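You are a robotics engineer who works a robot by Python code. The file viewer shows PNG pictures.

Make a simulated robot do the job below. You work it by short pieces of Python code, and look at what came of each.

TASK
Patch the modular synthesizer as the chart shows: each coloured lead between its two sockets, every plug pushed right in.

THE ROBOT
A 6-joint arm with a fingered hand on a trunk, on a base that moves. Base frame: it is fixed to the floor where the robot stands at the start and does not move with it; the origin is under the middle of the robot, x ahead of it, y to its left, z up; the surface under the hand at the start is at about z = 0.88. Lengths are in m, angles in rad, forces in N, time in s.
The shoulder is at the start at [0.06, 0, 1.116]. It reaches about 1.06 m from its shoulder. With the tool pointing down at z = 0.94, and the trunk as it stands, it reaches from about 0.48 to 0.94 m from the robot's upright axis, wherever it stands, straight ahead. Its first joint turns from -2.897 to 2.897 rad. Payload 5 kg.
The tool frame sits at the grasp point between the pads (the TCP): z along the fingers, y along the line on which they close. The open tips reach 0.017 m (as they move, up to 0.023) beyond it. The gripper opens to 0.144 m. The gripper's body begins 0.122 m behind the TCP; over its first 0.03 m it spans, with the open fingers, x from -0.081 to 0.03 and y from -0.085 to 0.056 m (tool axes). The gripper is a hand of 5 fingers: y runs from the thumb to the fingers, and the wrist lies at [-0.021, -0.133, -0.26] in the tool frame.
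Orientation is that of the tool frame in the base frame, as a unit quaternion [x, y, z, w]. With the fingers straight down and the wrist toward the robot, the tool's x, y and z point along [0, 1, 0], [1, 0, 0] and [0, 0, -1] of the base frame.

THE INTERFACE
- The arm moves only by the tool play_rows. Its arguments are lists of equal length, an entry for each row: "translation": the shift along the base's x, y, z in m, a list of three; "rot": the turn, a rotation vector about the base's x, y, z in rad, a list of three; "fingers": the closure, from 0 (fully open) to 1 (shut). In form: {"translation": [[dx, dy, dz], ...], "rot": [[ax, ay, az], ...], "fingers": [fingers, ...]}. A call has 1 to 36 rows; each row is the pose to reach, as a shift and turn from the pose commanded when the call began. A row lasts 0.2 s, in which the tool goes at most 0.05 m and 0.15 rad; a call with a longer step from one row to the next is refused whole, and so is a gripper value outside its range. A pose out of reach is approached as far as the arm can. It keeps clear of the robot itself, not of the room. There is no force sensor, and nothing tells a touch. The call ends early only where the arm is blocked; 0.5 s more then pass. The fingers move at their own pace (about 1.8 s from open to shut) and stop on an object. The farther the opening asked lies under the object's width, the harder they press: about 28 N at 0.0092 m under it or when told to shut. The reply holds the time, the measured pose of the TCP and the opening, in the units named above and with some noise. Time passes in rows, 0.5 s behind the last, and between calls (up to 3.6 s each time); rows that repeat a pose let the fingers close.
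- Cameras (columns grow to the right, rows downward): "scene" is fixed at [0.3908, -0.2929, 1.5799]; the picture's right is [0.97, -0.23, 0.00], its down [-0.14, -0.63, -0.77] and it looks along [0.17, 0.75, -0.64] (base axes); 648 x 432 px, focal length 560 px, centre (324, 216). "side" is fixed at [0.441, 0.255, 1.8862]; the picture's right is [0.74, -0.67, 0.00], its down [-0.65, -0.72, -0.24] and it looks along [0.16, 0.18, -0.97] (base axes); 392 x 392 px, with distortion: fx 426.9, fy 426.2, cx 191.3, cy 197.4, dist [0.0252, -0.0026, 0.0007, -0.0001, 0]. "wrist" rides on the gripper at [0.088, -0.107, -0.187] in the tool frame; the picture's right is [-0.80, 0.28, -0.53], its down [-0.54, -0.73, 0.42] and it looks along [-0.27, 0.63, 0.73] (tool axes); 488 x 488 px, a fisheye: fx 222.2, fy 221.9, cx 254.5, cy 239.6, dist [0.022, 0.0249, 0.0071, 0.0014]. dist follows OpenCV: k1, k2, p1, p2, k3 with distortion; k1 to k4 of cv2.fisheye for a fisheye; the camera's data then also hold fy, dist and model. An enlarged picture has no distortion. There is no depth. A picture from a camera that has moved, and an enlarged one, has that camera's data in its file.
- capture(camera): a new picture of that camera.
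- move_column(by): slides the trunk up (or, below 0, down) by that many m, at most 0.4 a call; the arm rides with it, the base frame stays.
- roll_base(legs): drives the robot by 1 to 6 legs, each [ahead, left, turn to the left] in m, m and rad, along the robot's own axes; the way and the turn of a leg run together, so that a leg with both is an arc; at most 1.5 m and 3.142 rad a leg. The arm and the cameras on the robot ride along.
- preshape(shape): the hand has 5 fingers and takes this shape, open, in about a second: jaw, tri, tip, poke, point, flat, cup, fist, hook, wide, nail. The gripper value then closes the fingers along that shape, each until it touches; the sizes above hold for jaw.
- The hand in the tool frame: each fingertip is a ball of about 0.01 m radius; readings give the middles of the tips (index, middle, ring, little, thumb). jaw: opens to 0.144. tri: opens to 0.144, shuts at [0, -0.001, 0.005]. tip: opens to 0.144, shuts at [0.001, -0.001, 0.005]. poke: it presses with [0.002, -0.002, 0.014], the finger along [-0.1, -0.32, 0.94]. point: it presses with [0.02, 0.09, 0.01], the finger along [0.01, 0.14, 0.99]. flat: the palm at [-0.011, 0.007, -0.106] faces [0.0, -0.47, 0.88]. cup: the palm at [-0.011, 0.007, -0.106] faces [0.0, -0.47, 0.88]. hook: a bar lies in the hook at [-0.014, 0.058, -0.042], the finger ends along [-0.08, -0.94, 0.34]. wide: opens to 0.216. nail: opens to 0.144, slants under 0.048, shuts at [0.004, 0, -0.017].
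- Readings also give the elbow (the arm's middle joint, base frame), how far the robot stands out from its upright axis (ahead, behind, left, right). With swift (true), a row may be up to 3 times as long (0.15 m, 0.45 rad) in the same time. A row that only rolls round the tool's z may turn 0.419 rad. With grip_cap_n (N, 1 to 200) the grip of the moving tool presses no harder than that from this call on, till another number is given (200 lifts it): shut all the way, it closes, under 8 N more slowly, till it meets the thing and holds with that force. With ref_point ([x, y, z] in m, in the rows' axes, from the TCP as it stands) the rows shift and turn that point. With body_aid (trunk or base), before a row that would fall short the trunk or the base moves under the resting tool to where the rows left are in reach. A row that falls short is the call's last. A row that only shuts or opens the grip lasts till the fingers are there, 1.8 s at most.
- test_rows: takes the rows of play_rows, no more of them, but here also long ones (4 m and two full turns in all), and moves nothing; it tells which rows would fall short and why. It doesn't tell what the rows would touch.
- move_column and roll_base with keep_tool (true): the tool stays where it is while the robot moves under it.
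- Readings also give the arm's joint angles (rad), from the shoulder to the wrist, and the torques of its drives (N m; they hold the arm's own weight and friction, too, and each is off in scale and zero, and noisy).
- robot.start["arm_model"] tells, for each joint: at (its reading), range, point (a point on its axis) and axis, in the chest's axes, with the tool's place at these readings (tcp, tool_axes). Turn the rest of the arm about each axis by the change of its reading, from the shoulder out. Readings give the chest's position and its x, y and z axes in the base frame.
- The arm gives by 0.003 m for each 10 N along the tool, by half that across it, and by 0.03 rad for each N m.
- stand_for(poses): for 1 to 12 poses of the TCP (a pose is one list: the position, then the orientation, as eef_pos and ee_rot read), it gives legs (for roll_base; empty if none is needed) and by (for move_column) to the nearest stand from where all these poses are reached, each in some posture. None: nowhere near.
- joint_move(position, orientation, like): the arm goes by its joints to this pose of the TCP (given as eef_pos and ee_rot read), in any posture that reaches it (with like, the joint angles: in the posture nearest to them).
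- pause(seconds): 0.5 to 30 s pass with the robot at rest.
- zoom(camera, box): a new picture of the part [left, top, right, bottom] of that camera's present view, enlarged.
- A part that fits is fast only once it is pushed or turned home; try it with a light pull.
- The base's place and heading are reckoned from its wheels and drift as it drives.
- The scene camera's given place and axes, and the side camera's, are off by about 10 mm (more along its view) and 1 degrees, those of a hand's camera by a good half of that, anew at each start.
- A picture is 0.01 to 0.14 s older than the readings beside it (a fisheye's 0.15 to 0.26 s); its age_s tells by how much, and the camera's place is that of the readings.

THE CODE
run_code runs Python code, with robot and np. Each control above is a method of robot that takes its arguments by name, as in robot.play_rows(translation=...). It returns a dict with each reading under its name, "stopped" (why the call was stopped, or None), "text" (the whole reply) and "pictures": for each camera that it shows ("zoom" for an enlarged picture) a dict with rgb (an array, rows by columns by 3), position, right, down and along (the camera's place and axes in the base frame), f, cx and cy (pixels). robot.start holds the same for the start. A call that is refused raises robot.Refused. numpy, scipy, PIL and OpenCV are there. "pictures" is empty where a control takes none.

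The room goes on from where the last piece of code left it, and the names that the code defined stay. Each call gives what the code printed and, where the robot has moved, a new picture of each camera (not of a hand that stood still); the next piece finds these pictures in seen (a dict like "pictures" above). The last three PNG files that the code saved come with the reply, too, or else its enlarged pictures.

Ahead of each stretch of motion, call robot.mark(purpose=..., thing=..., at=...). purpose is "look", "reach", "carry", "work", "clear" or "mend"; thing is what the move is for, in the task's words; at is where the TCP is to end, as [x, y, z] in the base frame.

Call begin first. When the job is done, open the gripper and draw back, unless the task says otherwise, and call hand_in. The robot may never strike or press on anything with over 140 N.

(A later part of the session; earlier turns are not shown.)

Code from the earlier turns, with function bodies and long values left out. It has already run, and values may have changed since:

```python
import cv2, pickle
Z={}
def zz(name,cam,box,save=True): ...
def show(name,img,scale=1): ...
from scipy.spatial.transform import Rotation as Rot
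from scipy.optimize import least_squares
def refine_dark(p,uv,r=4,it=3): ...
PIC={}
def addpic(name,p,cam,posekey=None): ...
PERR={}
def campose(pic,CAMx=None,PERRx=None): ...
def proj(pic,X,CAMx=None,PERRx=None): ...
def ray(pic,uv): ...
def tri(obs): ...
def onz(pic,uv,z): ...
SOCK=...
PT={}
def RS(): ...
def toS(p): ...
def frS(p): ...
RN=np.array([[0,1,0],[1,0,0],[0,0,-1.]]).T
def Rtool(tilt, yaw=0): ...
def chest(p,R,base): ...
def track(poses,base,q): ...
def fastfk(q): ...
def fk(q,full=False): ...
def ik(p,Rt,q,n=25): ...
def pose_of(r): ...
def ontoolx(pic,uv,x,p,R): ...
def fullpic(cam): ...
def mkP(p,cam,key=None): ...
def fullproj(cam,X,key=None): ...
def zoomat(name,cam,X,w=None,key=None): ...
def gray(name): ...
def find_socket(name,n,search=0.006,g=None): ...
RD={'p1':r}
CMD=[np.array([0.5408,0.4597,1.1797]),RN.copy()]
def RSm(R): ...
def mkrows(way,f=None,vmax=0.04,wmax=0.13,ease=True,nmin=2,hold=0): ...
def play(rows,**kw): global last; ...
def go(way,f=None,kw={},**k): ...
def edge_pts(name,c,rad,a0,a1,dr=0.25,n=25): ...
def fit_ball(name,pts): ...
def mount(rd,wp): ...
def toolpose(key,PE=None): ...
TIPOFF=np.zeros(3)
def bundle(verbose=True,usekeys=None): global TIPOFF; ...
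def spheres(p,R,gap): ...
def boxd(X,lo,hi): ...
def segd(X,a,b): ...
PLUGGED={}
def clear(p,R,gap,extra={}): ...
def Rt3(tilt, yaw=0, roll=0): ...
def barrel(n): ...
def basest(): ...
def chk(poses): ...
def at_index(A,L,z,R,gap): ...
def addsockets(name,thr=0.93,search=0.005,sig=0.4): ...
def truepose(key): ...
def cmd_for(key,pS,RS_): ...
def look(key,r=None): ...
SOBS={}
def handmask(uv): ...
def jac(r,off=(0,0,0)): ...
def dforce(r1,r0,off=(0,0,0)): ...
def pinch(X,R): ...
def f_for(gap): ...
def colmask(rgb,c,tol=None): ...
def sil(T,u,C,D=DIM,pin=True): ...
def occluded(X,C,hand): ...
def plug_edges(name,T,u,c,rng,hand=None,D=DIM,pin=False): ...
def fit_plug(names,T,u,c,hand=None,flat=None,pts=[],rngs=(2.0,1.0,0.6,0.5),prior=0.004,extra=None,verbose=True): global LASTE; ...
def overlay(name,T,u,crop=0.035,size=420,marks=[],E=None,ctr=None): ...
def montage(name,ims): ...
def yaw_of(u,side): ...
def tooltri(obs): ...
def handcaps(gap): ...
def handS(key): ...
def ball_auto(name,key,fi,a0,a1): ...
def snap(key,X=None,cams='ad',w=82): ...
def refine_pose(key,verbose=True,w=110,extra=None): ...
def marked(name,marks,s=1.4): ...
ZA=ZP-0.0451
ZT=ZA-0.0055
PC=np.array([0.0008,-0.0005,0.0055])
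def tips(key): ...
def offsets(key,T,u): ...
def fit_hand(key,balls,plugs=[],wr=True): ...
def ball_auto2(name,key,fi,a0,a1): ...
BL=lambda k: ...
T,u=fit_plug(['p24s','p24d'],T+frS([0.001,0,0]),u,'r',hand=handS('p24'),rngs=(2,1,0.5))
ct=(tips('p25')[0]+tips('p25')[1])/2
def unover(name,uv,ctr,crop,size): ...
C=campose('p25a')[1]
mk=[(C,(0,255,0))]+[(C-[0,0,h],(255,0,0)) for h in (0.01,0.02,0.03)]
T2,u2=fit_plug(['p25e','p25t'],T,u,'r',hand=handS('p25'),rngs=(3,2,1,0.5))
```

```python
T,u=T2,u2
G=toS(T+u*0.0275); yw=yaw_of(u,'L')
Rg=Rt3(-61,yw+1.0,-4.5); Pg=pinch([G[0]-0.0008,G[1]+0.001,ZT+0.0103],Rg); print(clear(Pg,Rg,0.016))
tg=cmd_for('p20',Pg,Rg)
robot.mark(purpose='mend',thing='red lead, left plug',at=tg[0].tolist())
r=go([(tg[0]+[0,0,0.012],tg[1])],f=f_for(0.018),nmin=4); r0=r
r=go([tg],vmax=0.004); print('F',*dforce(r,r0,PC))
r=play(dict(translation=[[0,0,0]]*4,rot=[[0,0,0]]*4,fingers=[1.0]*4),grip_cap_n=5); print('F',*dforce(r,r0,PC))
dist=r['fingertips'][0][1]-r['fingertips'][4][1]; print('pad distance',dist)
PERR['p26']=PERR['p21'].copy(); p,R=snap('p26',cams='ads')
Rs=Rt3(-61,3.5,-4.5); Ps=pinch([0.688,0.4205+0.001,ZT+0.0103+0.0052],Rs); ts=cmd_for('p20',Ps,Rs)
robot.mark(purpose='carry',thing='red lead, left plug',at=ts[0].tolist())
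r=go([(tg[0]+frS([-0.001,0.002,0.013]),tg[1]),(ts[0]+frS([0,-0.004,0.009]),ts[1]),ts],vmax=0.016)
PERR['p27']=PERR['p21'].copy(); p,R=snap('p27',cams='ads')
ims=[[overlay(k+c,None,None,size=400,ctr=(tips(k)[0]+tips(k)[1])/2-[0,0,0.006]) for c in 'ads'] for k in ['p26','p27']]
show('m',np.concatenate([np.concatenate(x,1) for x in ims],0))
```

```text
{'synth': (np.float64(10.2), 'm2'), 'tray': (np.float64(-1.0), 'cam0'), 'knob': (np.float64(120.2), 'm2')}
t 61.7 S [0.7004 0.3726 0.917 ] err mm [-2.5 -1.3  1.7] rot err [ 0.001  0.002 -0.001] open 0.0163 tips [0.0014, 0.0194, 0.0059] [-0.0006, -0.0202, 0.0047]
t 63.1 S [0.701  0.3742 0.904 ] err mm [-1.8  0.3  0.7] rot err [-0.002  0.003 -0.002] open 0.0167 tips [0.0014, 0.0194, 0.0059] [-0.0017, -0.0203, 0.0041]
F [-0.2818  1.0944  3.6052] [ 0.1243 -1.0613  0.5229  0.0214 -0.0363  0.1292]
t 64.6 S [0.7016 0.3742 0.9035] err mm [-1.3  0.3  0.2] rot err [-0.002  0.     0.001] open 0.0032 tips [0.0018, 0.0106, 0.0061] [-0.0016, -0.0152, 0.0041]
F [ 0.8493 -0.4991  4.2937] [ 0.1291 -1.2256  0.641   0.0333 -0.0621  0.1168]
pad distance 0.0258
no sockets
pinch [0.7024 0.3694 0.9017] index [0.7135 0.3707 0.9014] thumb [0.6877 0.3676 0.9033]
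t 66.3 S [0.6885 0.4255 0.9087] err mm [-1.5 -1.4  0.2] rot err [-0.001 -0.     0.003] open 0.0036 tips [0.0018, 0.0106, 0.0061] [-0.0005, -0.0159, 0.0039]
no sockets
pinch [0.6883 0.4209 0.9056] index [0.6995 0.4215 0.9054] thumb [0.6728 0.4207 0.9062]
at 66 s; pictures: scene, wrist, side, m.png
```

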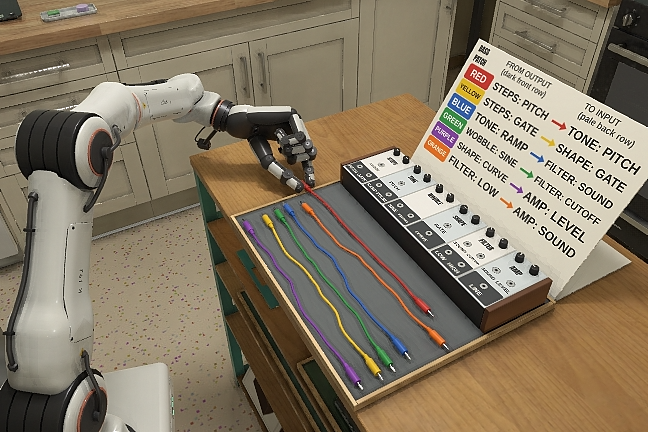

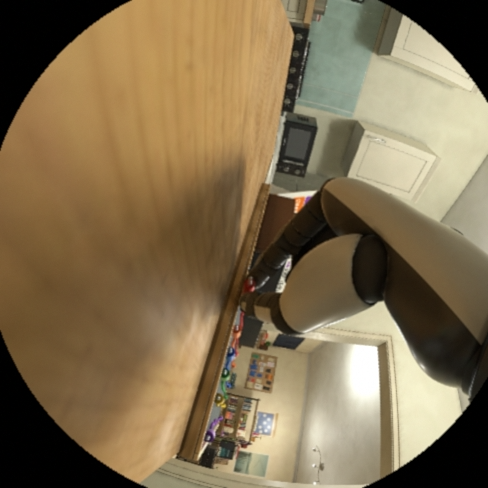

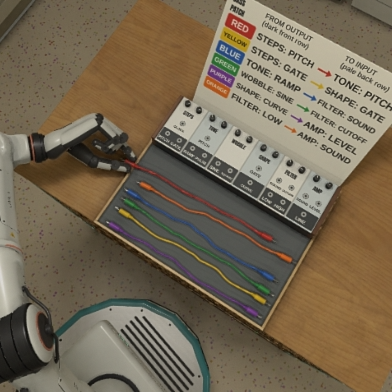

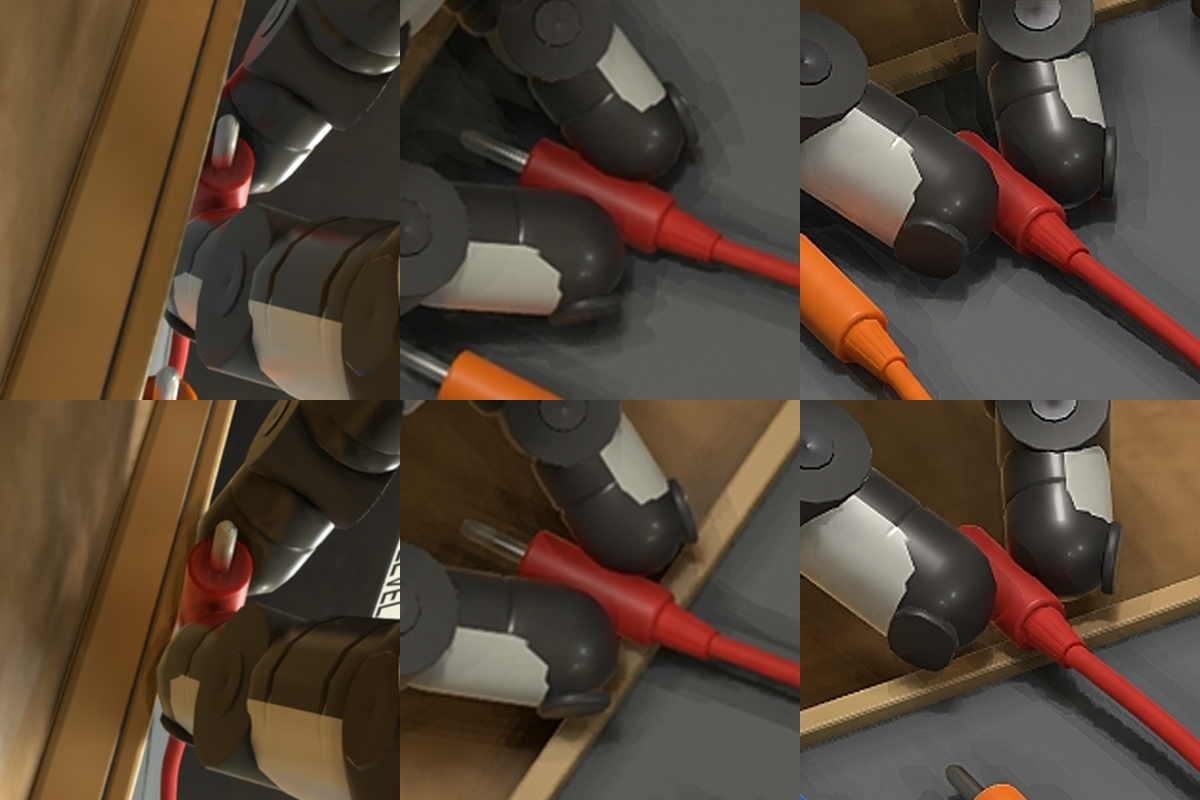

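```python
T,u=fit_plug(['p27s','p27d'],frS([0.686,0.448,0.9]),frS([0.06,-1,0]),'r',hand=handS('p27'),rngs=(3,2,1,0.5)); print('rear',toS(T+u*.039)); offsets('p27',T,u)
T6,u6=fit_plug(['p26s','p26d'],frS([0.699,0.395,ZA]),frS([0.1,-1,0]),'r',hand=handS('p26'),rngs=(3,2,1,0.5)); offsets('p26',T6,u6)
robot.mark(purpose='clear',thing='red lead, left plug on the rim',at=(CMD[0]+[0,0,0.03]).tolist())
r=play(dict(translation=[[0,0,0]]*2,rot=[[0,0,0]]*2,fingers=[f_for(0.021)]*2),grip_cap_n=200)
Rg=Rt3(35,0,0)
way=[(CMD[0]+[0,0,0.018],CMD[1].copy())]+[cmd_for('p19',pinch([0.688,0.42,z],R_),R_) for z,R_ in [(0.935,Rt3(-15,2,0)),(0.93,Rg)]]
robot.mark(purpose='reach',thing='red lead, left plug',at=frS([0.688,0.42,0.90]).tolist())
r=go(way,vmax=0.012,wmax=0.13); r0=r
p,R=snap('p28',X=frS([0.688,0.425,0.9]),cams='ads')
montage('m',[overlay('p28'+c,None,None,size=440,ctr=frS([0.688,0.425,0.9])) for c in 'ads'])
```

```text
fit {'p27s': 41, 'p27d': 37} med 0.09 mm; tip [0.6843 0.4472 0.9009] u [ 0.1063 -0.9943 -0.0048] sd mm [0.05 0.1  0.1  0.14 0.1 ]
rear [0.6885 0.4084 0.9007]
s [0.0281 0.0261] offs [0.0123 0.0013 0.0042] [-0.0142 -0.0015  0.005 ] wedge 19.0 pin in tool [ 0.0175 -0.0032 -0.0155] [ 0.4771 -0.0424 -0.8778]
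fit {'p26s': 38, 'p26d': 38} med 0.12 mm; tip [0.6974 0.395  0.8963] u [ 0.1325 -0.9911  0.0074] sd mm [0.06 0.12 0.12 0.14 0.11]
s [0.0273 0.027 ] offs [0.0127 0.0017 0.0045] [-0.0131 -0.0017  0.0063] wedge 22.5 pin in tool [ 0.018  -0.0027 -0.0148] [ 0.4908 -0.0079 -0.8713]
t 68.0 S [0.6898 0.4253 0.9093] err mm [-0.2 -1.7  0.8] rot err [-0.003 -0.001  0.005] open 0.0219 tips [0.0014, 0.0196, 0.0061] [-0.0012, -0.0242, 0.0043]
t 71.7 S [0.6895 0.4173 0.9341] err mm [-1.2 -0.9  0.6] rot err [0.001 0.    0.003] open 0.0194 tips [0.0014, 0.0196, 0.0061] [0.0006, -0.0214, 0.0041]
no sockets
pinch [0.6891 0.4205 0.9301] index [0.7092 0.4215 0.93  ] thumb [0.6682 0.4194 0.931 ]
at 72 s; pictures: scene, wrist, side, m.png
```

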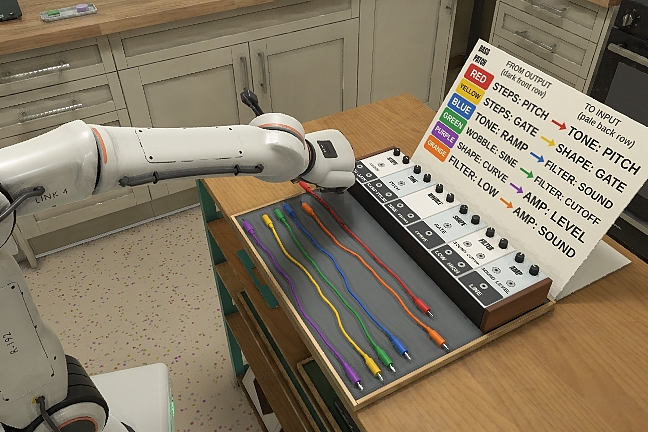

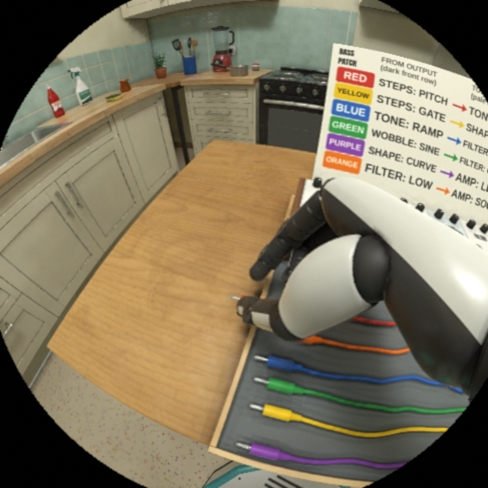

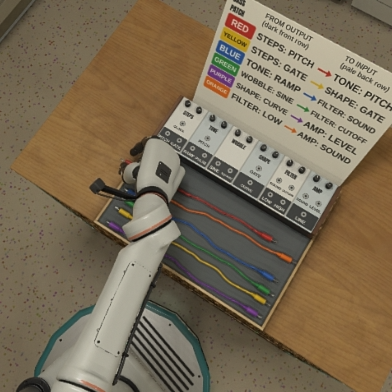

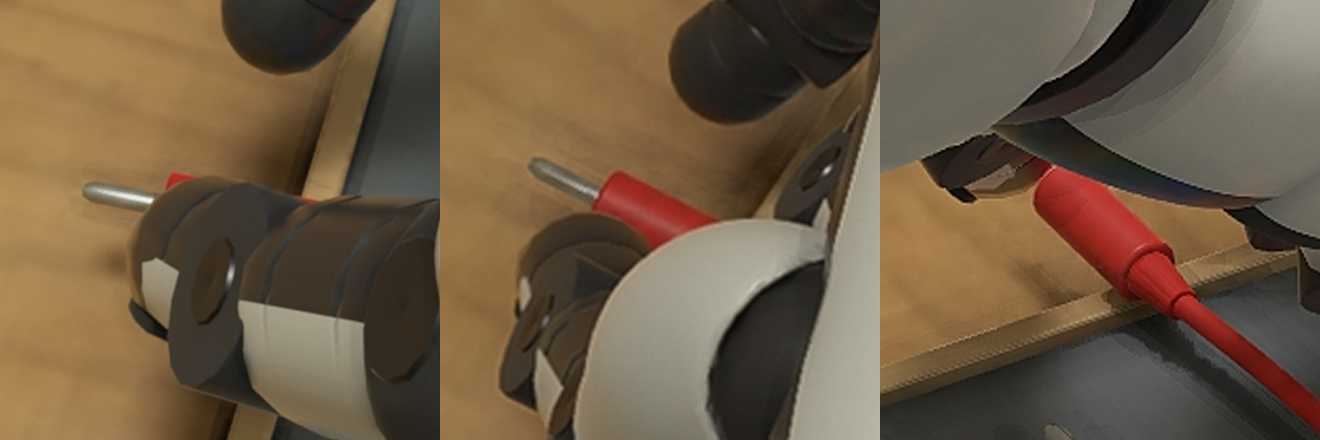

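```python
ctr=frS([0.688,0.425,0.9])
T,u=fit_plug(['p28s','p28d'],T,u,'r',hand=handS('p28'),rngs=(4,2,1,0.5),pts=[('p28d',unover('p28d',(528-440,162),ctr,0.035,440),0.0)]); print('yaw',yaw_of(u,'L'),'rear',toS(T+u*.039))
def fit_hand(key,balls=[],marks=[],sp=.0015):
    B=[(n,fi,ball_auto2(n,key,fi,a0,a1)) for n,fi,a0,a1 in balls]
    def res(x):
        p,R=toolpose(key,{key:x}); r=[x/np.array([sp]*3+[.003]*3)]
        for n,fi,c in B:
            X=p+R@(np.array(RD[key]['fingertips'][fi])+TIPOFF); r.append((proj(n,X)-c)*np.linalg.norm(X-PIC[n]['pos'])/PIC[n]['f']/0.0006)
        for n,uv,X in marks: r.append((proj(n,X,None,{key:x})-uv)*np.linalg.norm(X-PIC[n]['pos'])/PIC[n]['f']/0.0003)
        for o in SOBS.get(key,[]): r.append((proj(o[0],PT[o[1]],None,{key:x})-o[2])/0.3)
        return np.concatenate(r)
    s=least_squares(res,PERR.get(key,np.zeros(6)),x_scale=0.001,loss='soft_l1',f_scale=2); PERR[key]=s.x
    print(key,'hand perr',np.round(s.x*1000,1),'res',np.round(s.fun[6:6+2*len(B)+2*len(marks)],1))
fit_hand('p28',[('p28d',0,90,230),('p28d',4,190,300)],[('p28a',unover('p28a',(83,190),ctr,0.035,440),T)])
offsets('p28',T,u)
G=toS(T+u*0.029); print(G)
Rg=Rt3(38,yaw_of(u,'L')-3,0); Pg=pinch(G,Rg); print(clear(Pg,Rg,0.018))
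X,rr,N=spheres(Pg,Rg,0.018); dd=boxd(X,(0.5,0.4088,0.88),(0.9,0.4148,0.8942))-rr; print('rim',N[dd.argmin()],dd.min())
montage('m',[overlay('p28'+c,T,u,size=330,marks=[(x,(0,255,0)) for x in tips('p28')]) for c in 'ads'])
```

```text
fit {'p28s': 52, 'p28d': 17} med 0.15 mm; tip [0.6854 0.4467 0.8999] u [ 0.0459 -0.9977  0.0505] sd mm [0.05 0.1  0.14 0.19 0.12]
yaw 2.6361636957157075 rear [0.6872 0.4078 0.9019]
p28 hand perr [-0.3 -0.5 -0.8 -1.3  0.6  0.2] res [-0.2  1.1  0.7  0.4  0.4  0.7]
s [0.0277 0.028 ] offs [0.022  0.0024 0.0268] [-0.019   0.0005  0.0279] wedge 53.2 pin in tool [ 0.0059 -0.0035  0.0449] [ 0.7871 -0.0397  0.6155]
[0.6867 0.4178 0.9014]
{'synth': (np.float64(16.2), 'm2'), 'tray': (np.float64(9.9), 'l2'), 'knob': (np.float64(123.1), 'm2')}
rim t10 -0.002550254358316526
at 72 s; pictures: m.png
```

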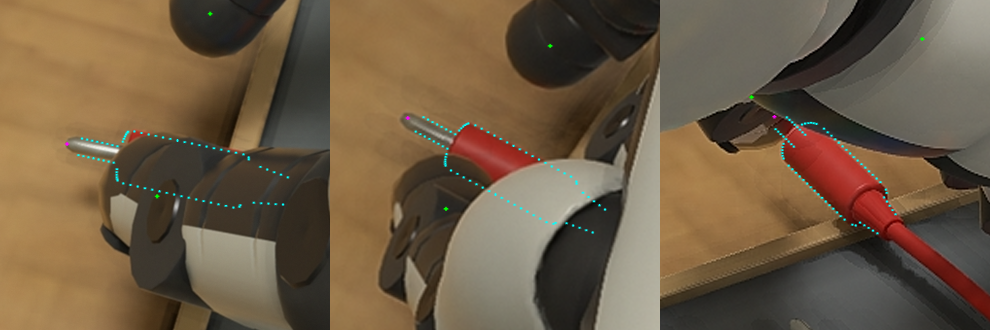

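```python
T,u=fit_plug(['p28s','p28d'],T-[0,0,0.001],u,'r',hand=handS('p28'),rngs=(2,1,0.5),extra=lambda T,u:np.array([((T+u*0.036)[2]-0.8997)/0.0002])); print('yaw',yaw_of(u,'L'),'rear',toS(T+u*.039))
G=toS(T+u*0.0278)
Rg=Rt3(38,yaw_of(u,'L')-3,1.5); Pg=pinch([G[0],G[1],0.9030],Rg); tg=cmd_for('p28',Pg,Rg)
robot.mark(purpose='reach',thing='red lead, left plug',at=tg[0].tolist())
r=go([tg],vmax=0.008); print('F',*dforce(r,r0,PC))
r=play(dict(translation=[[0,0,0]]*2,rot=[[0,0,0]]*2,fingers=[1.0]*2),grip_cap_n=12); print('F',*dforce(r,r0,PC))
dist=r['fingertips'][0][1]-r['fingertips'][4][1]; print('pad distance',dist)
PERR['p29']=PERR['p28'].copy(); p,R=snap('p29',cams='ads')
montage('m',[overlay('p29'+c,T,u,size=400,marks=[(x,(0,255,0)) for x in tips('p29')]) for c in 'ads'])
```

```text
fit {'p28s': 47, 'p28d': 17} med 0.13 mm; tip [0.6853 0.4467 0.9001] u [ 0.0495 -0.9978  0.0444] sd mm [0.05 0.1  0.14 0.19 0.13]
yaw 2.8387546205998753 rear [0.6872 0.4078 0.9018]
t 73.2 S [0.6869 0.416  0.9074] err mm [-2.1 -1.   0.3] rot err [-0.001 -0.001 -0.   ] open 0.0194 tips [0.0014, 0.0196, 0.0061] [0.0012, -0.0211, 0.0032]
F [4.4262 0.8674 0.8814] [ 0.2416 -0.1426  0.4742  0.0299 -0.0047  0.1514]
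t 74.1 S [0.6869 0.4159 0.9069] err mm [-2.  -1.1 -0.2] rot err [-0.001  0.002  0.   ] open 0.0012 tips [0.0015, 0.0106, 0.0072] [0.0008, -0.0161, 0.0047]
F [1.7336 1.2957 1.7165] [ 0.2492 -0.2039  0.5685  0.1716 -0.0237 -0.0188]
pad distance 0.0267
p29 1 sockets; perr [-0.  -0.3  0.3 -1.  -0.7 -0.8] rms px 0.0
pinch [0.6868 0.4193 0.9032] index [0.6979 0.4208 0.9021] thumb [0.6713 0.4189 0.9042]
at 74 s; pictures: scene, wrist, side, m.png
```

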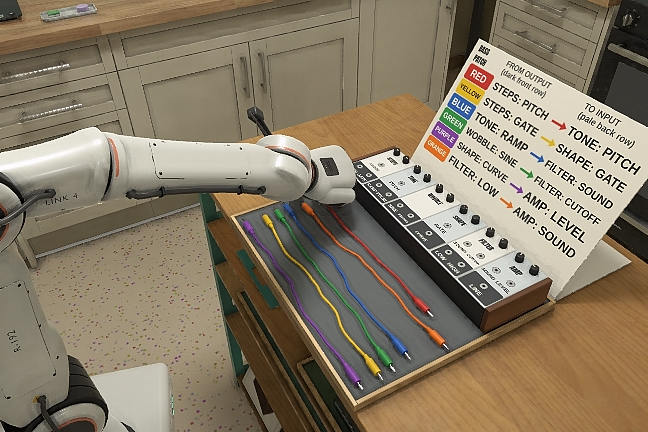

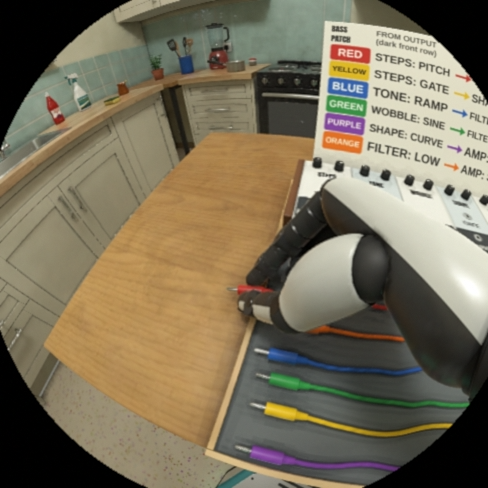

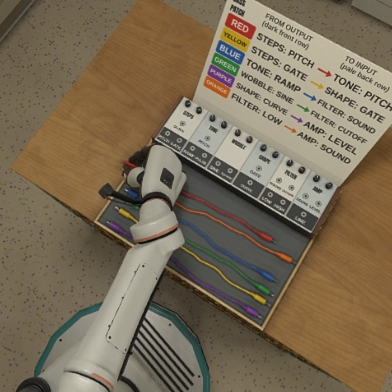

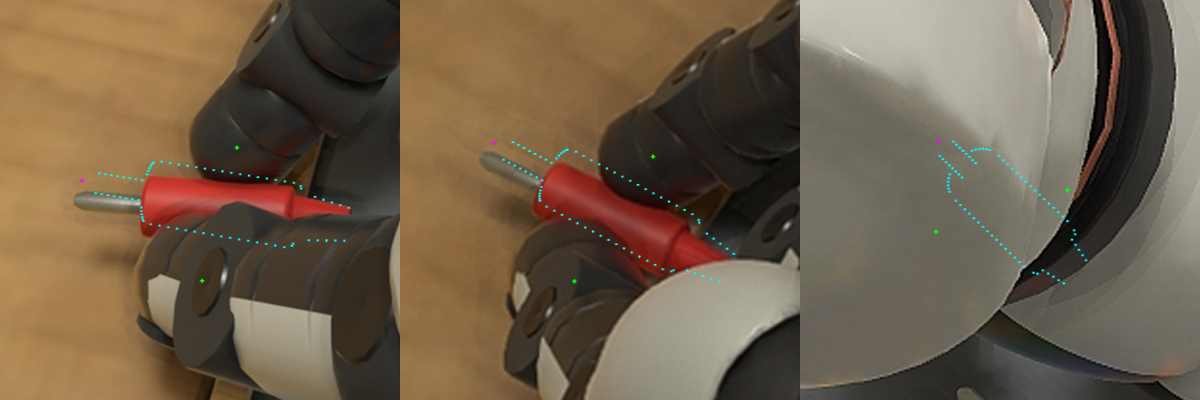

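```python
def topview(pics,z,A=(0.50,0.92),L=(-0.08,0.48),res=0.0006):
    aa=np.arange(A[1],A[0],-res); ll=np.arange(L[1],L[0],-res); gl,ga=np.meshgrid(ll,aa); X=frS(np.stack([ga,gl,0*ga+z],-1))
    out=np.zeros(ga.shape+(3,),np.uint8)
    for n in pics:
        uv=proj(n,X)-0.5; H,W=Z[n]['rgb'].shape[:2]; m=(uv[...,0]>0)&(uv[...,0]<W-1)&(uv[...,1]>0)&(uv[...,1]<H-1)
        im=cv2.remap(np.ascontiguousarray(Z[n]['rgb']),uv[...,0].astype(np.float32),uv[...,1].astype(np.float32),cv2.INTER_LINEAR); out[m]=im[m]
    for a in np.arange(np.ceil(A[0]*20)/20,A[1],0.05):
        y=int((A[1]-a)/res); out[y,::3]=255; cv2.putText(out,'%.2f'%a,(2,y-2),0,0.4,(255,255,255))
    for l in np.arange(np.ceil(L[0]*20)/20,L[1],0.05):
        x=min(int((L[1]-l)/res),out.shape[1]-1); out[::3,x]=255; cv2.putText(out,'%.2f'%l,(x+2,out.shape[0]-4),0,0.4,(255,255,255))
    return out
def zbox(name,cam,box):
    p=robot.zoom(camera=cam,box=box)['pictures']['zoom']; Z[name]=p; PIC[name]=mkP(p,cam)
zbox('T1','scene',[220,170,565,400]); zbox('T2','side',[90,90,340,340])
show('m',topview(['T1'],ZT+0.003,A=(0.51,0.78)))
```

```text
at 74 s; pictures: m.png
```

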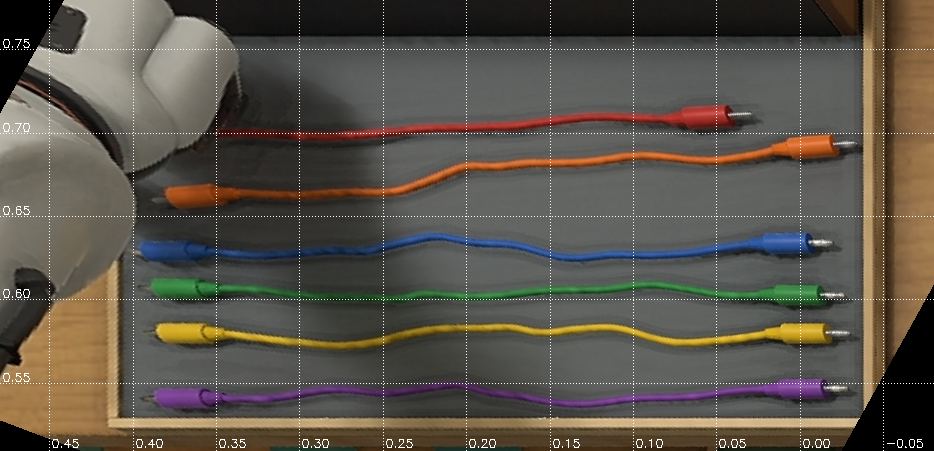

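```python
T,u=fit_plug(['p29a','p29d'],T+frS([-0.003,0,0]),u,'r',hand=handS('p29'),rngs=(3,2,1,0.5)); offsets('p29',T,u)
def inhand(key,T,u):
    p,R=toolpose(key); return R.T@(T-p),R.T@u
IH=inhand('p29',T,u)
def upright(Rref,IH):
    """nearest hand orientation (synth frame) to Rref in which the held plug stands vertical"""
    a=Rref@IH[1]; ax=np.cross(a,[0,0,1.]); return Rot.from_rotvec(ax/np.linalg.norm(ax)*np.arctan2(np.linalg.norm(ax),a[2])).as_matrix()@Rref
def tip_at(X,R,IH): return np.array(X)-R@IH[0]
def euler3(R):
    y,ro,t=Rot.from_matrix(R@RN.T).as_euler('ZYX',degrees=True); return np.round([t,y,ro],1)
Ri=upright(Rt3(-52,5,0),IH); S=toS(PT['PITCHo']); Ph=tip_at(S+[0,0,0.012],Ri,IH); print(euler3(Ri),Ph,clear(Ph-[0,0,0.025],Ri,0.005))
way=[(pinch([0.685,0.435,0.922],Rg),Rg),(pinch([0.675,0.50,0.93],Rt3(28,0,0)),Rt3(28,0,0)),(pinch([0.695,0.48,0.965],Rt3(5,2,0)),Rt3(5,2,0)),(pinch([0.735,0.425,0.995],Rt3(-28,4,0)),Rt3(-28,4,0)),(Ph+[-0.006,0.004,0.012],Ri),(Ph,Ri)]
chk(way)
robot.mark(purpose='carry',thing='red lead, left plug to STEPS: PITCH',at=frS(Ph-[0,0,0.025]).tolist())
r=go([cmd_for('p29',*w) for w in way],vmax=0.025,wmax=0.12); r0=r
p,R=snap('p30',X=PT['PITCHo']+[0,0,0.02],cams='ads')
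T,u=p+R@IH[0],R@IH[1]
montage('m',[overlay('p30'+c,T,u,size=440,ctr=T+u*0.012,marks=[(PT['PITCHo'],(0,255,0))]) for c in 'ads'])
```

```text
fit {'p29a': 36, 'p29d': 40} med 0.13 mm; tip [0.6824 0.4458 0.898 ] u [ 0.0681 -0.9819  0.1767] sd mm [0.07 0.12 0.23 0.29 0.24]
s [0.0256 0.026 ] offs [ 0.0138  0.0007 -0.0014] [-0.0129 -0.0008  0.0007] wedge 1.4 pin in tool [ 0.0184 -0.005   0.026 ] [ 0.6648 -0.0707  0.7436]
[-41.8   4.6  -4.1] [0.7908 0.3799 0.9853] {'synth': (np.float64(2.5), 't10'), 'tray': (np.float64(67.4), 'i20'), 'knob': (np.float64(43.8), 'i1')}
[0.686 0.431 0.926] [-0.51 -0.05  2.03  0.67  0.56 -0.26] err 0.0 sv 0.058
[0.676 0.497 0.934] [-0.75 -0.02  1.91 -0.01  0.54  0.42] err 0.0 sv 0.054
[0.696 0.479 0.97 ] [-0.86  0.11  1.58 -0.62  1.02  0.46] err 0.0 sv 0.063
[0.735 0.427 1.   ] [-0.97  0.35  1.24 -1.2   1.52  0.14] err 0.0 sv 0.088
[0.785 0.384 0.997] [-0.94  0.44  1.23 -1.43  1.52  0.12] err 0.0001 sv 0.088
[0.791 0.38  0.985] [-0.93  0.45  1.25 -1.43  1.49  0.15] err 0.0 sv 0.088
t 78.1 S [0.7925 0.3806 0.985 ] err mm [ 0.2 -1.  -0.3] rot err [-0.005  0.002  0.001] open 0.0022 tips [0.0012, 0.0109, 0.0061] [0.0027, -0.0146, 0.0048]
p30 5 sockets; perr [-0.7  2.1 -1.5 -0.3  1.7 -0.8] rms px 0.04
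pinch [0.7918 0.3786 0.979 ] index [0.8032 0.3794 0.979 ] thumb [0.7777 0.3793 0.9773]
at 78 s; pictures: scene, wrist, side, m.png
```

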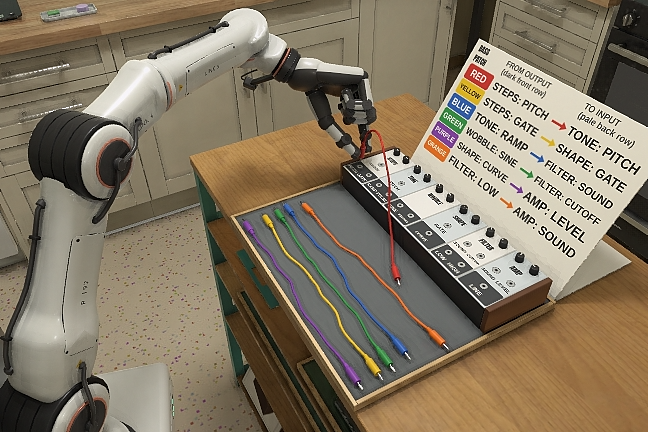

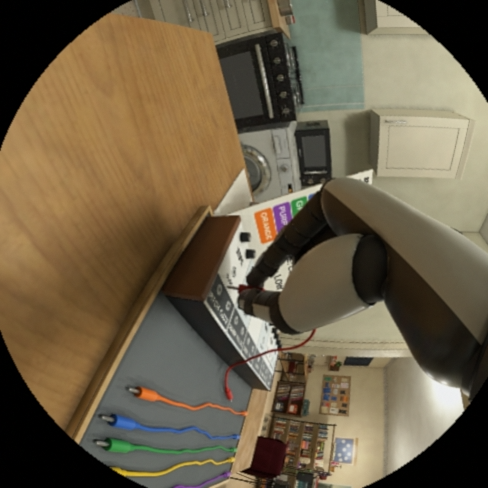

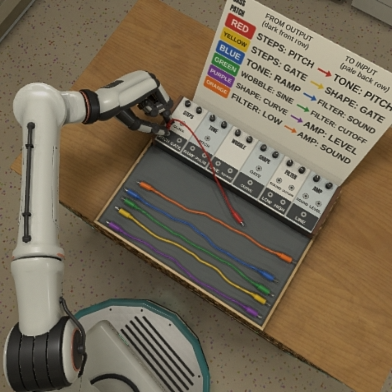

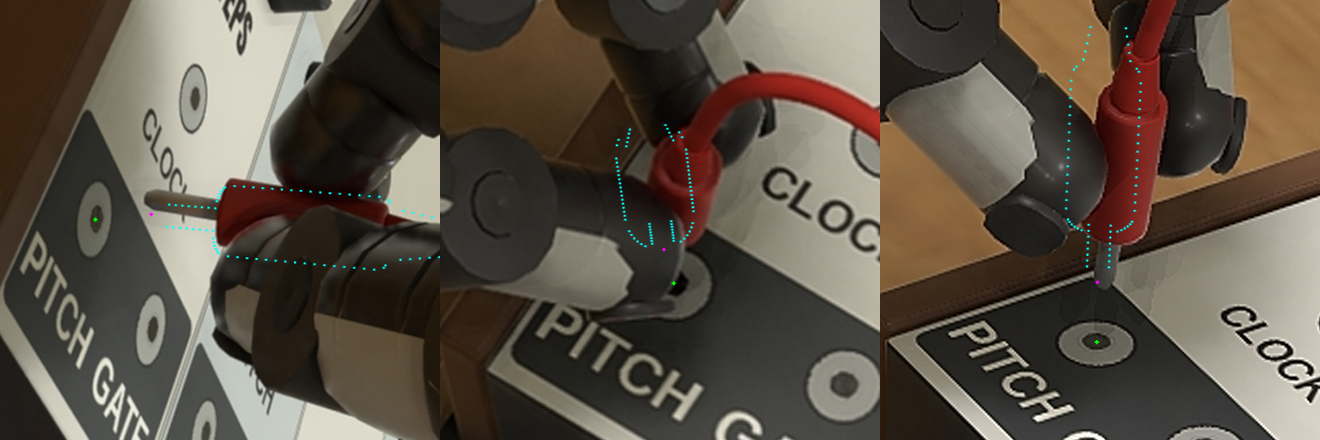

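```python
ctr=T+u*0.012
def clk(name,uv,ctr,size=440,crop=0.035): return (name,unover(name,uv,ctr,crop,size))
tipc=[clk('p30a',(145,197),ctr),clk('p30s',(224,289),ctr)]; endc=[clk('p30s',(266,50),ctr),clk('p30d',(260,137),ctr)]
T=tri(tipc); e=tri(endc); print(np.linalg.norm(e-T))
T,u=fit_plug(['p30a','p30s','p30d'],T,e-T,'r',hand=handS('p30'),rngs=(1.0,0.6,0.5),pts=[(n,uv,0.0) for n,uv in tipc]); offsets('p30',T,u)
print('tip-socket mm',toS(T-PT['PITCHo'])*1000,'lean deg',np.degrees(toS(u)[:2]))
montage('m',[overlay('p30'+c,T,u,size=440,ctr=ctr,marks=[(PT['PITCHo'],(0,255,0))],E=LASTE) for c in 'ads'])
```

```text
0.04992014053938522
fit {'p30a': 25, 'p30s': 41, 'p30d': 33} med 0.09 mm; tip [0.7908 0.3787 0.9508] u [ 0.0086 -0.1636  0.9865] sd mm [0.04 0.04 0.06 0.06 0.1 ]
s [0.0272 0.0253] offs [0.0124 0.0043 0.0006] [-0.0131  0.0039  0.0008] wedge 18.2 pin in tool [ 0.0196 -0.0034  0.0263] [ 0.7781 -0.0602  0.6252]
tip-socket mm [2.4264 2.6078 9.4431] lean deg [ 0.492  -9.3751]
at 78 s; pictures: m.png
```

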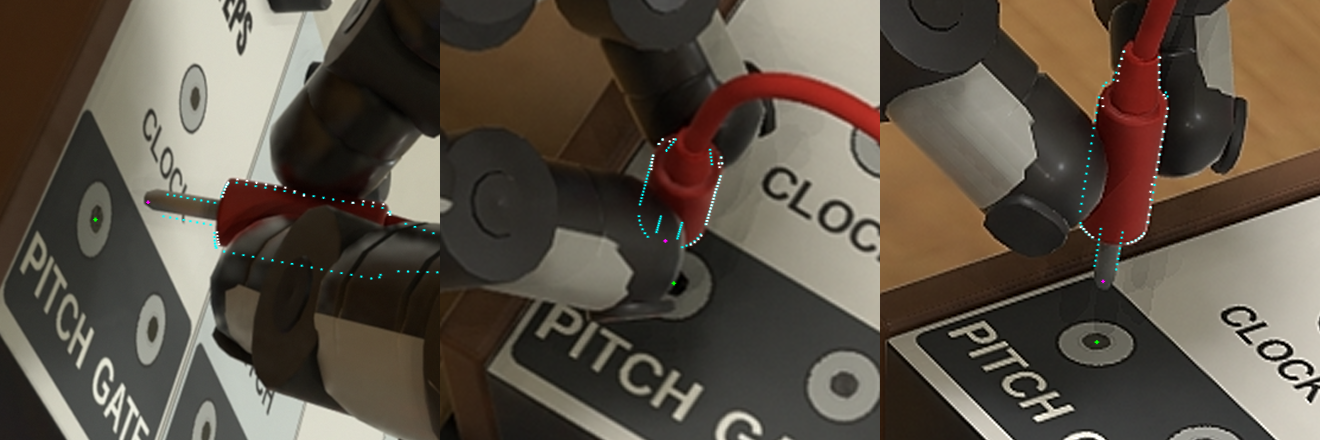

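```python
IH=inhand('p30',T,u)
Ri=upright(truepose('p30')[1],IH); S=toS(PT['PITCHo']); Ph=tip_at(S+[0,0,0.003],Ri,IH); print(euler3(Ri),clear(Ph-[0,0,0.016],Ri,0.005))
r=go([cmd_for('p30',Ph,Ri)],vmax=0.004,wmax=0.05); r0=r
PERR['p31']=PERR['p30'].copy(); p,R=snap('p31',X=PT['PITCHo']+[0,0,0.015],cams='ads')
T,u=fit_plug(['p31a','p31s','p31d'],p+R@IH[0],R@IH[1],'r',hand=handS('p31'),rngs=(2,1.0,0.6,0.5)); offsets('p31',T,u)
print('tip-socket mm',toS(T-PT['PITCHo'])*1000,'lean deg',np.degrees(toS(u)[:2]))
ctr=PT['PITCHo']+[0,0,0.008]
montage('m',[overlay('p31'+c,T,u,size=500,crop=0.018,ctr=ctr,marks=[(PT['PITCHo'],(0,255,0))]) for c in 'as'])
```

```text
[-51.2   5.3  -3.5] {'synth': (np.float64(3.0), 't10'), 'tray': (np.float64(65.6), 'i20'), 'knob': (np.float64(46.5), 'i1')}
t 79.8 S [0.7894 0.3835 0.9772] err mm [-0.3 -0.8 -0.7] rot err [-0.007 -0.     0.007] open 0.004 tips [0.0018, 0.0111, 0.0059] [0.0027, -0.0146, 0.0048]
no sockets
pinch [0.7886 0.3815 0.9714] index [0.8001 0.3829 0.971 ] thumb [0.7745 0.382  0.9694]
fit {'p31a': 29, 'p31s': 47, 'p31d': 33} med 0.18 mm; tip [0.7893 0.3782 0.944 ] u [-0.0352 -0.0466  0.9983] sd mm [0.05 0.06 0.06 0.07 0.13]
s [0.0259 0.0252] offs [0.0119 0.005  0.0007] [-0.0138  0.004  -0.0003] wedge 19.6 pin in tool [ 0.02   -0.0018  0.0252] [ 0.8076 -0.0228  0.5893]
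tip-socket mm [0.9534 2.0834 2.6399] lean deg [-2.0167 -2.6678]
at 80 s; pictures: scene, wrist, side, m.png
```

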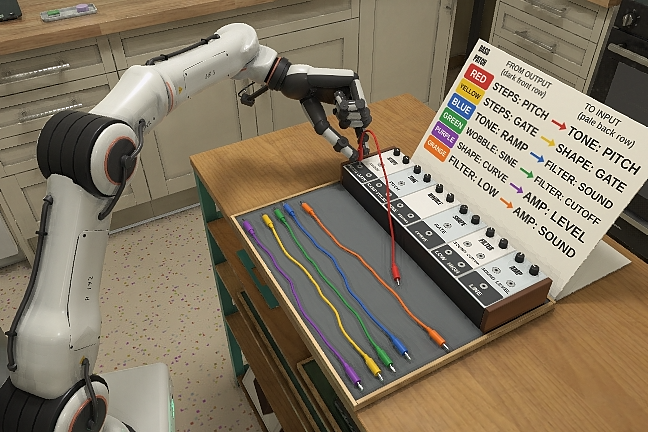

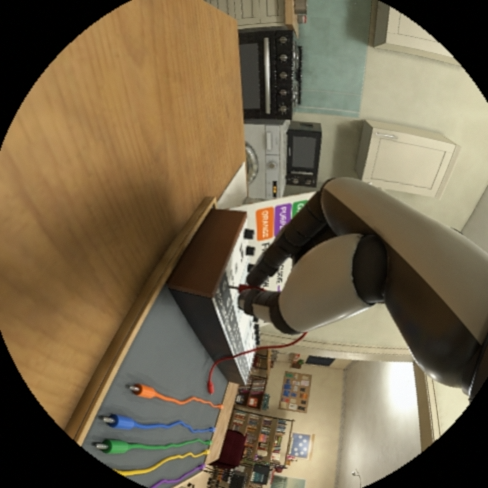

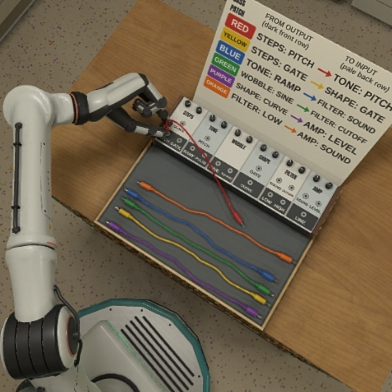

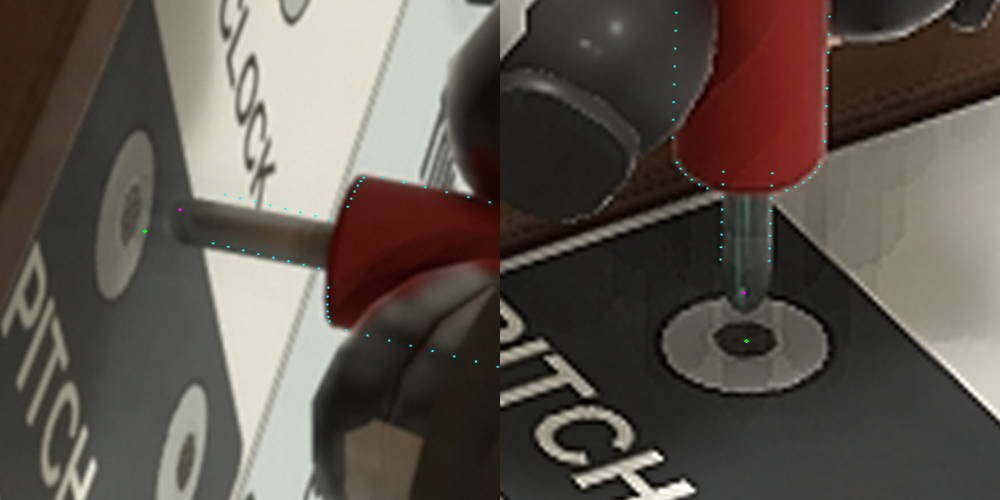

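```python
def local_sockets(key,names,thr=0.7,search=0.012,only=None):
    obs=[];done=set()
    for nm in names:
        g=gray(nm)
        for n in (only or SOCK):
            if n in PLUGGED or n in done: continue
            f=find_socket(nm,n,search,g)
            if f: print(n,round(f[1],2),end='; ')
            if f and f[1]>thr: obs.append((nm,n,f[0],0.4)); done.add(n)
    SOBS[key]=obs; fit_hand(key); return obs
local_sockets('p31',['p31a'])
T,u=fit_plug(['p31a','p31s','p31d'],T,u,'r',hand=handS('p31'),rngs=(2,1.0,0.6,0.5)); offsets('p31',T,u)
print('tip-socket mm',toS(T-PT['PITCHo'])*1000,'lean deg',np.degrees(toS(u)[:2]))
montage('m',[overlay('p31'+c,T,u,size=400,crop=0.018,ctr=PT['PITCHo']+[0,0,0.008],marks=[(PT['PITCHo'],(0,255,0))]) for c in 'as'])
```

```text
PITCHo 0.83; GATEo 0.9; CLOCK 0.85; TPITCH 0.36; RAMP 0.88; PULSE 0.87; p31 hand perr [-1.9  0.1 -0.9  2.  -4.7  3.5] res []
fit {'p31a': 28, 'p31s': 46, 'p31d': 34} med 0.12 mm; tip [0.7882 0.3765 0.9451] u [-0.015  -0.0097  0.9998] sd mm [0.03 0.05 0.05 0.06 0.12]
s [0.0266 0.0252] offs [0.0119 0.0048 0.0002] [-0.0137  0.0037 -0.0002] wedge 18.4 pin in tool [ 0.0198 -0.0026  0.0258] [ 0.7857 -0.0532  0.6163]
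tip-socket mm [-0.1063  0.4182  3.7549] lean deg [-0.8608 -0.554 ]
at 80 s; pictures: m.png
```

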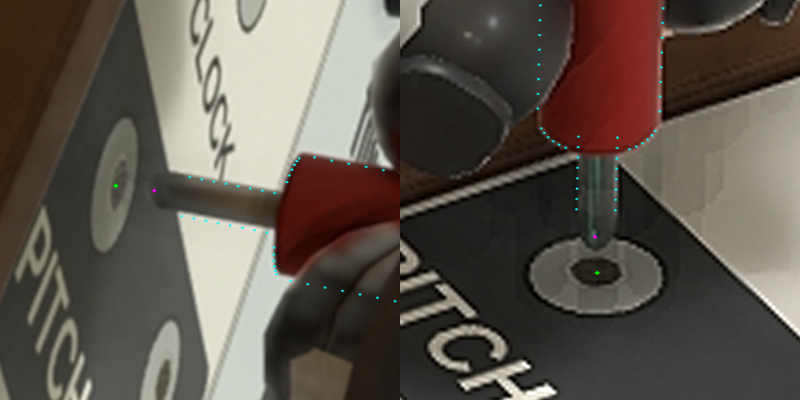

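```python
IH=inhand('p31',T,u)
robot.mark(purpose='work',thing='red plug into STEPS: PITCH',at=(CMD[0]-[0,0,0.017]).tolist())
r=go([(CMD[0]+frS([0.0001,-0.0004,-0.009]),CMD[1].copy())],vmax=0.003); print('F',*dforce(r,r0,IH[0]))
def plugstate(key,c,sk,T,u,cams='ads',verbose=True):
    PERR[key]=np.zeros(6); look(key); X=PT[sk]+[0,0,0.015]
    zoomat(key+'a','wrist',X,w=82,key=key); zoomat(key+'d','side',X,w=66); zoomat(key+'s','scene',X)
    local_sockets(key,[key+'a'])
    if T is None: p,R=toolpose(key); T,u=p+R@IH[0],R@IH[1]
    T,u=fit_plug([key+k for k in cams],T,u,c,hand=handS(key),rngs=(2,1.0,0.6,0.5)); offsets(key,T,u)
    print('tip-socket mm',np.round(toS(T-PT[sk])*1000,2),'lean deg',np.round(np.degrees(toS(u)[:2]),1))
    return T,u
T,u=plugstate('p32','r','PITCHo',None,None)
montage('m',[overlay('p32'+c,T,u,size=400,crop=0.022,ctr=PT['PITCHo']+[0,0,0.012],marks=[(PT['PITCHo'],(0,255,0))]) for c in 'as'])
```

```text
t 81.4 S [0.7889 0.3833 0.9699] err mm [-0.8 -0.7  1. ] rot err [-0.007 -0.001  0.004] open 0.002 tips [0.0006, 0.0116, 0.0071] [0.0017, -0.0151, 0.0048]
F [0.846  0.1023 2.2745] [-0.1012 -0.5164  0.6864 -0.0627  0.0088  0.0913]
PITCHo 0.74; GATEo 0.9; CLOCK 0.83; TPITCH 0.34; RAMP 0.87; PULSE 0.76; p32 hand perr [-1.2 -0.8 -1.3  0.5 -5.7  5.6] res []
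fit {'p32a': 27, 'p32d': 33, 'p32s': 47} med 0.1 mm; tip [0.7881 0.3761 0.9381] u [-0.0088 -0.0086  0.9999] sd mm [0.04 0.05 0.06 0.06 0.11]
s [0.0262 0.0251] offs [0.0125 0.0037 0.0001] [-0.0143  0.0035 -0.0001] wedge 15.1 pin in tool [ 0.0189 -0.0027  0.0258] [ 0.7847 -0.0597  0.6169]
tip-socket mm [-0.23 -0.   -3.3 ] lean deg [-0.5 -0.5]
at 82 s; pictures: scene, wrist, side, m.png
```

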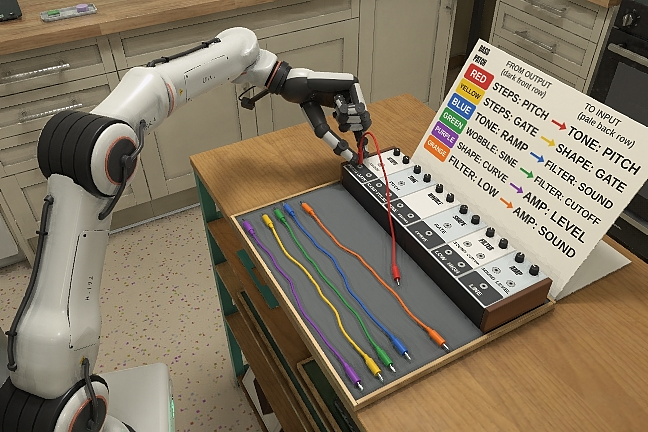

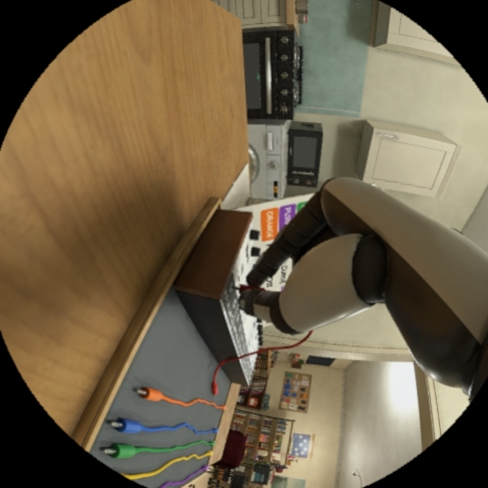

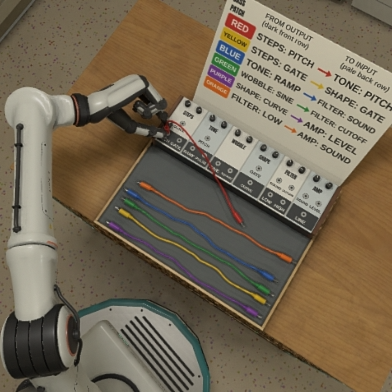

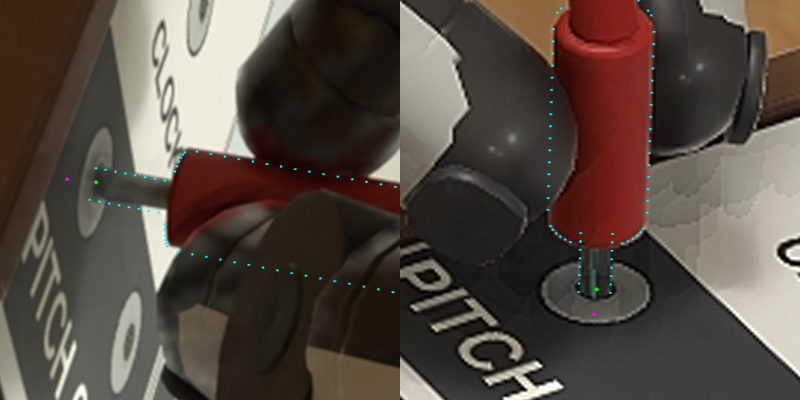

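```python
r=go([(CMD[0]+[0,0,-0.0095],CMD[1].copy())],vmax=0.004,kw=dict(grip_cap_n=20)); print('F',*dforce(r,r0,IH[0]))
T,u=plugstate('p33','r','PITCHo',None,None)
montage('m',[overlay('p33'+c,T,u,size=400,crop=0.022,ctr=PT['PITCHo']+[0,0,0.012],marks=[(PT['PITCHo'],(0,255,0))]) for c in 'as'])
```

```text
t 82.6 S [0.7887 0.3835 0.9632] err mm [-1.1 -0.4  3.8] rot err [-0.009 -0.002  0.006] open 0.0013 tips [0.0021, 0.0098, 0.006] [0.0001, -0.0126, 0.0044]
F [1.6991 1.5695 7.3944] [-0.273  -0.7784  1.2618 -0.1934  0.0965  0.2509]
PITCHo 0.58; GATEo 0.4; CLOCK 0.67; TPITCH 0.44; RAMP 0.85; PULSE 0.76; p33 hand perr [ 0.2 -1.  -0.3 -0.3  0.1  2.3] res []
fit {'p33a': 19, 'p33d': 37, 'p33s': 46} med 0.07 mm; tip [0.7882 0.3761 0.9327] u [ 0.0287 -0.0194  0.9994] sd mm [0.03 0.05 0.04 0.05 0.1 ]
s [0.0245 0.0249] offs [ 0.0106  0.0052 -0.0002] [-0.0118  0.003   0.0004] wedge 20.3 pin in tool [ 0.0181 -0.0035  0.0245] [ 0.7939 -0.0922  0.601 ]
tip-socket mm [-0.13  0.04 -8.63] lean deg [ 1.6 -1.1]
at 83 s; pictures: scene, wrist, side, m.png
```

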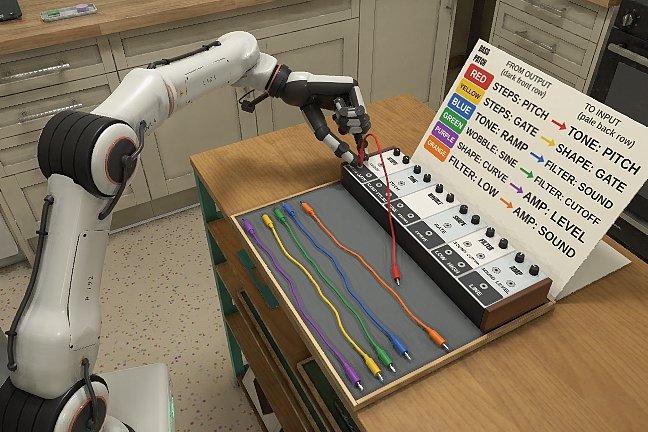

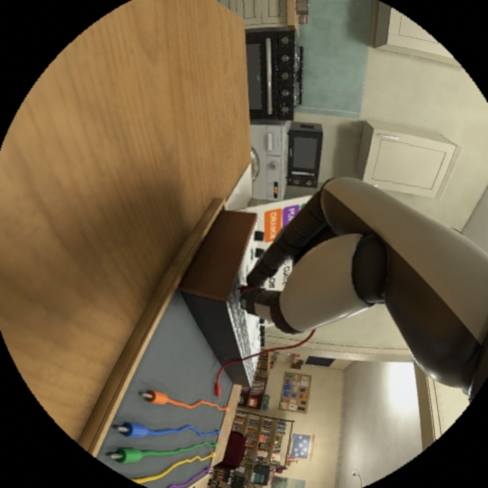

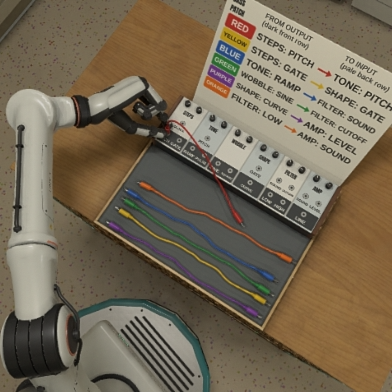

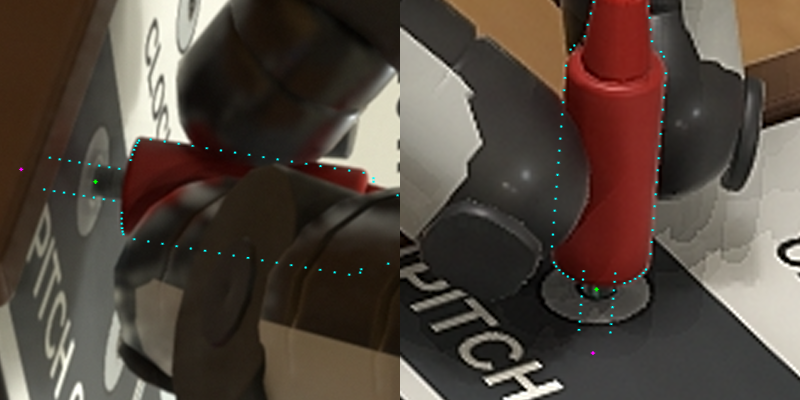

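```python
robot.mark(purpose='work',thing='red plug into STEPS: PITCH, grip higher and press home',at=(CMD[0]+[0,0,0.002]).tolist())
fo=f_for(0.016)
up=frS([0.0,-0.004,0.0115])
r=play(dict(translation=[[0,0,0.002],[0,0,0.004],(up*0.8).tolist(),up.tolist(),up.tolist()],rot=[[0,0,0]]*5,fingers=[1.0,fo,fo,fo,fo]),grip_cap_n=20); r0=r
r=play(dict(translation=[[0,0,0]]*2+[[0,0,-0.003],[0,0,-0.006],[0,0,-0.009],[0,0,-0.0115]],rot=[[0,0,0]]*6,fingers=[1.0]*6)); print('F',*dforce(r,r0,IH[0]))
T,u=plugstate('p34','r','PITCHo',T-[0,0,0.003],u,cams='ds')
montage('m',[overlay('p34'+c,T,u,size=400,crop=0.022,ctr=PT['PITCHo']+[0,0,0.012],marks=[(PT['PITCHo'],(0,255,0))]) for c in 'as'])
```

```text
t 84.4 S [0.7891 0.3788 0.9703] err mm [-0.6 -1.1 -0.6] rot err [-0.008  0.     0.003] open 0.0181 tips [0.0004, 0.0184, 0.0053] [0.0, -0.0193, 0.0039]
t 86.8 S [0.7891 0.3784 0.964 ] err mm [-0.6 -1.5  4.6] rot err [-0.006 -0.007  0.002] open 0.0082 tips [0.0033, 0.0118, 0.0063] [-0.0007, -0.0136, 0.0034]
F [4.063  0.7158 9.04  ] [ 0.1221 -1.4879  1.224  -0.0201 -0.0274  0.1819]
GATEo 0.88; CLOCK 0.81; TPITCH 0.35; RAMP 0.85; PULSE 0.7; p34 hand perr [ 0.5 -1.5 -0.9  1.6 -3.8  2.6] res []
fit {'p34d': 31, 'p34s': 31} med 0.04 mm; tip [0.7877 0.3758 0.9285] u [0.0293 0.0135 0.9995] sd mm [0.05 0.09 0.12 0.06 0.14]
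s [0.0298 0.032 ] offs [ 0.013   0.001  -0.0004] [-0.0126 -0.0018  0.0004] wedge 1.9 pin in tool [ 0.0252 -0.0043  0.025 ] [ 0.7709 -0.1052  0.6282]
tip-socket mm [ -0.58  -0.26 -12.83] lean deg [1.7 0.8]
at 87 s; pictures: scene, wrist, side, m.png
```

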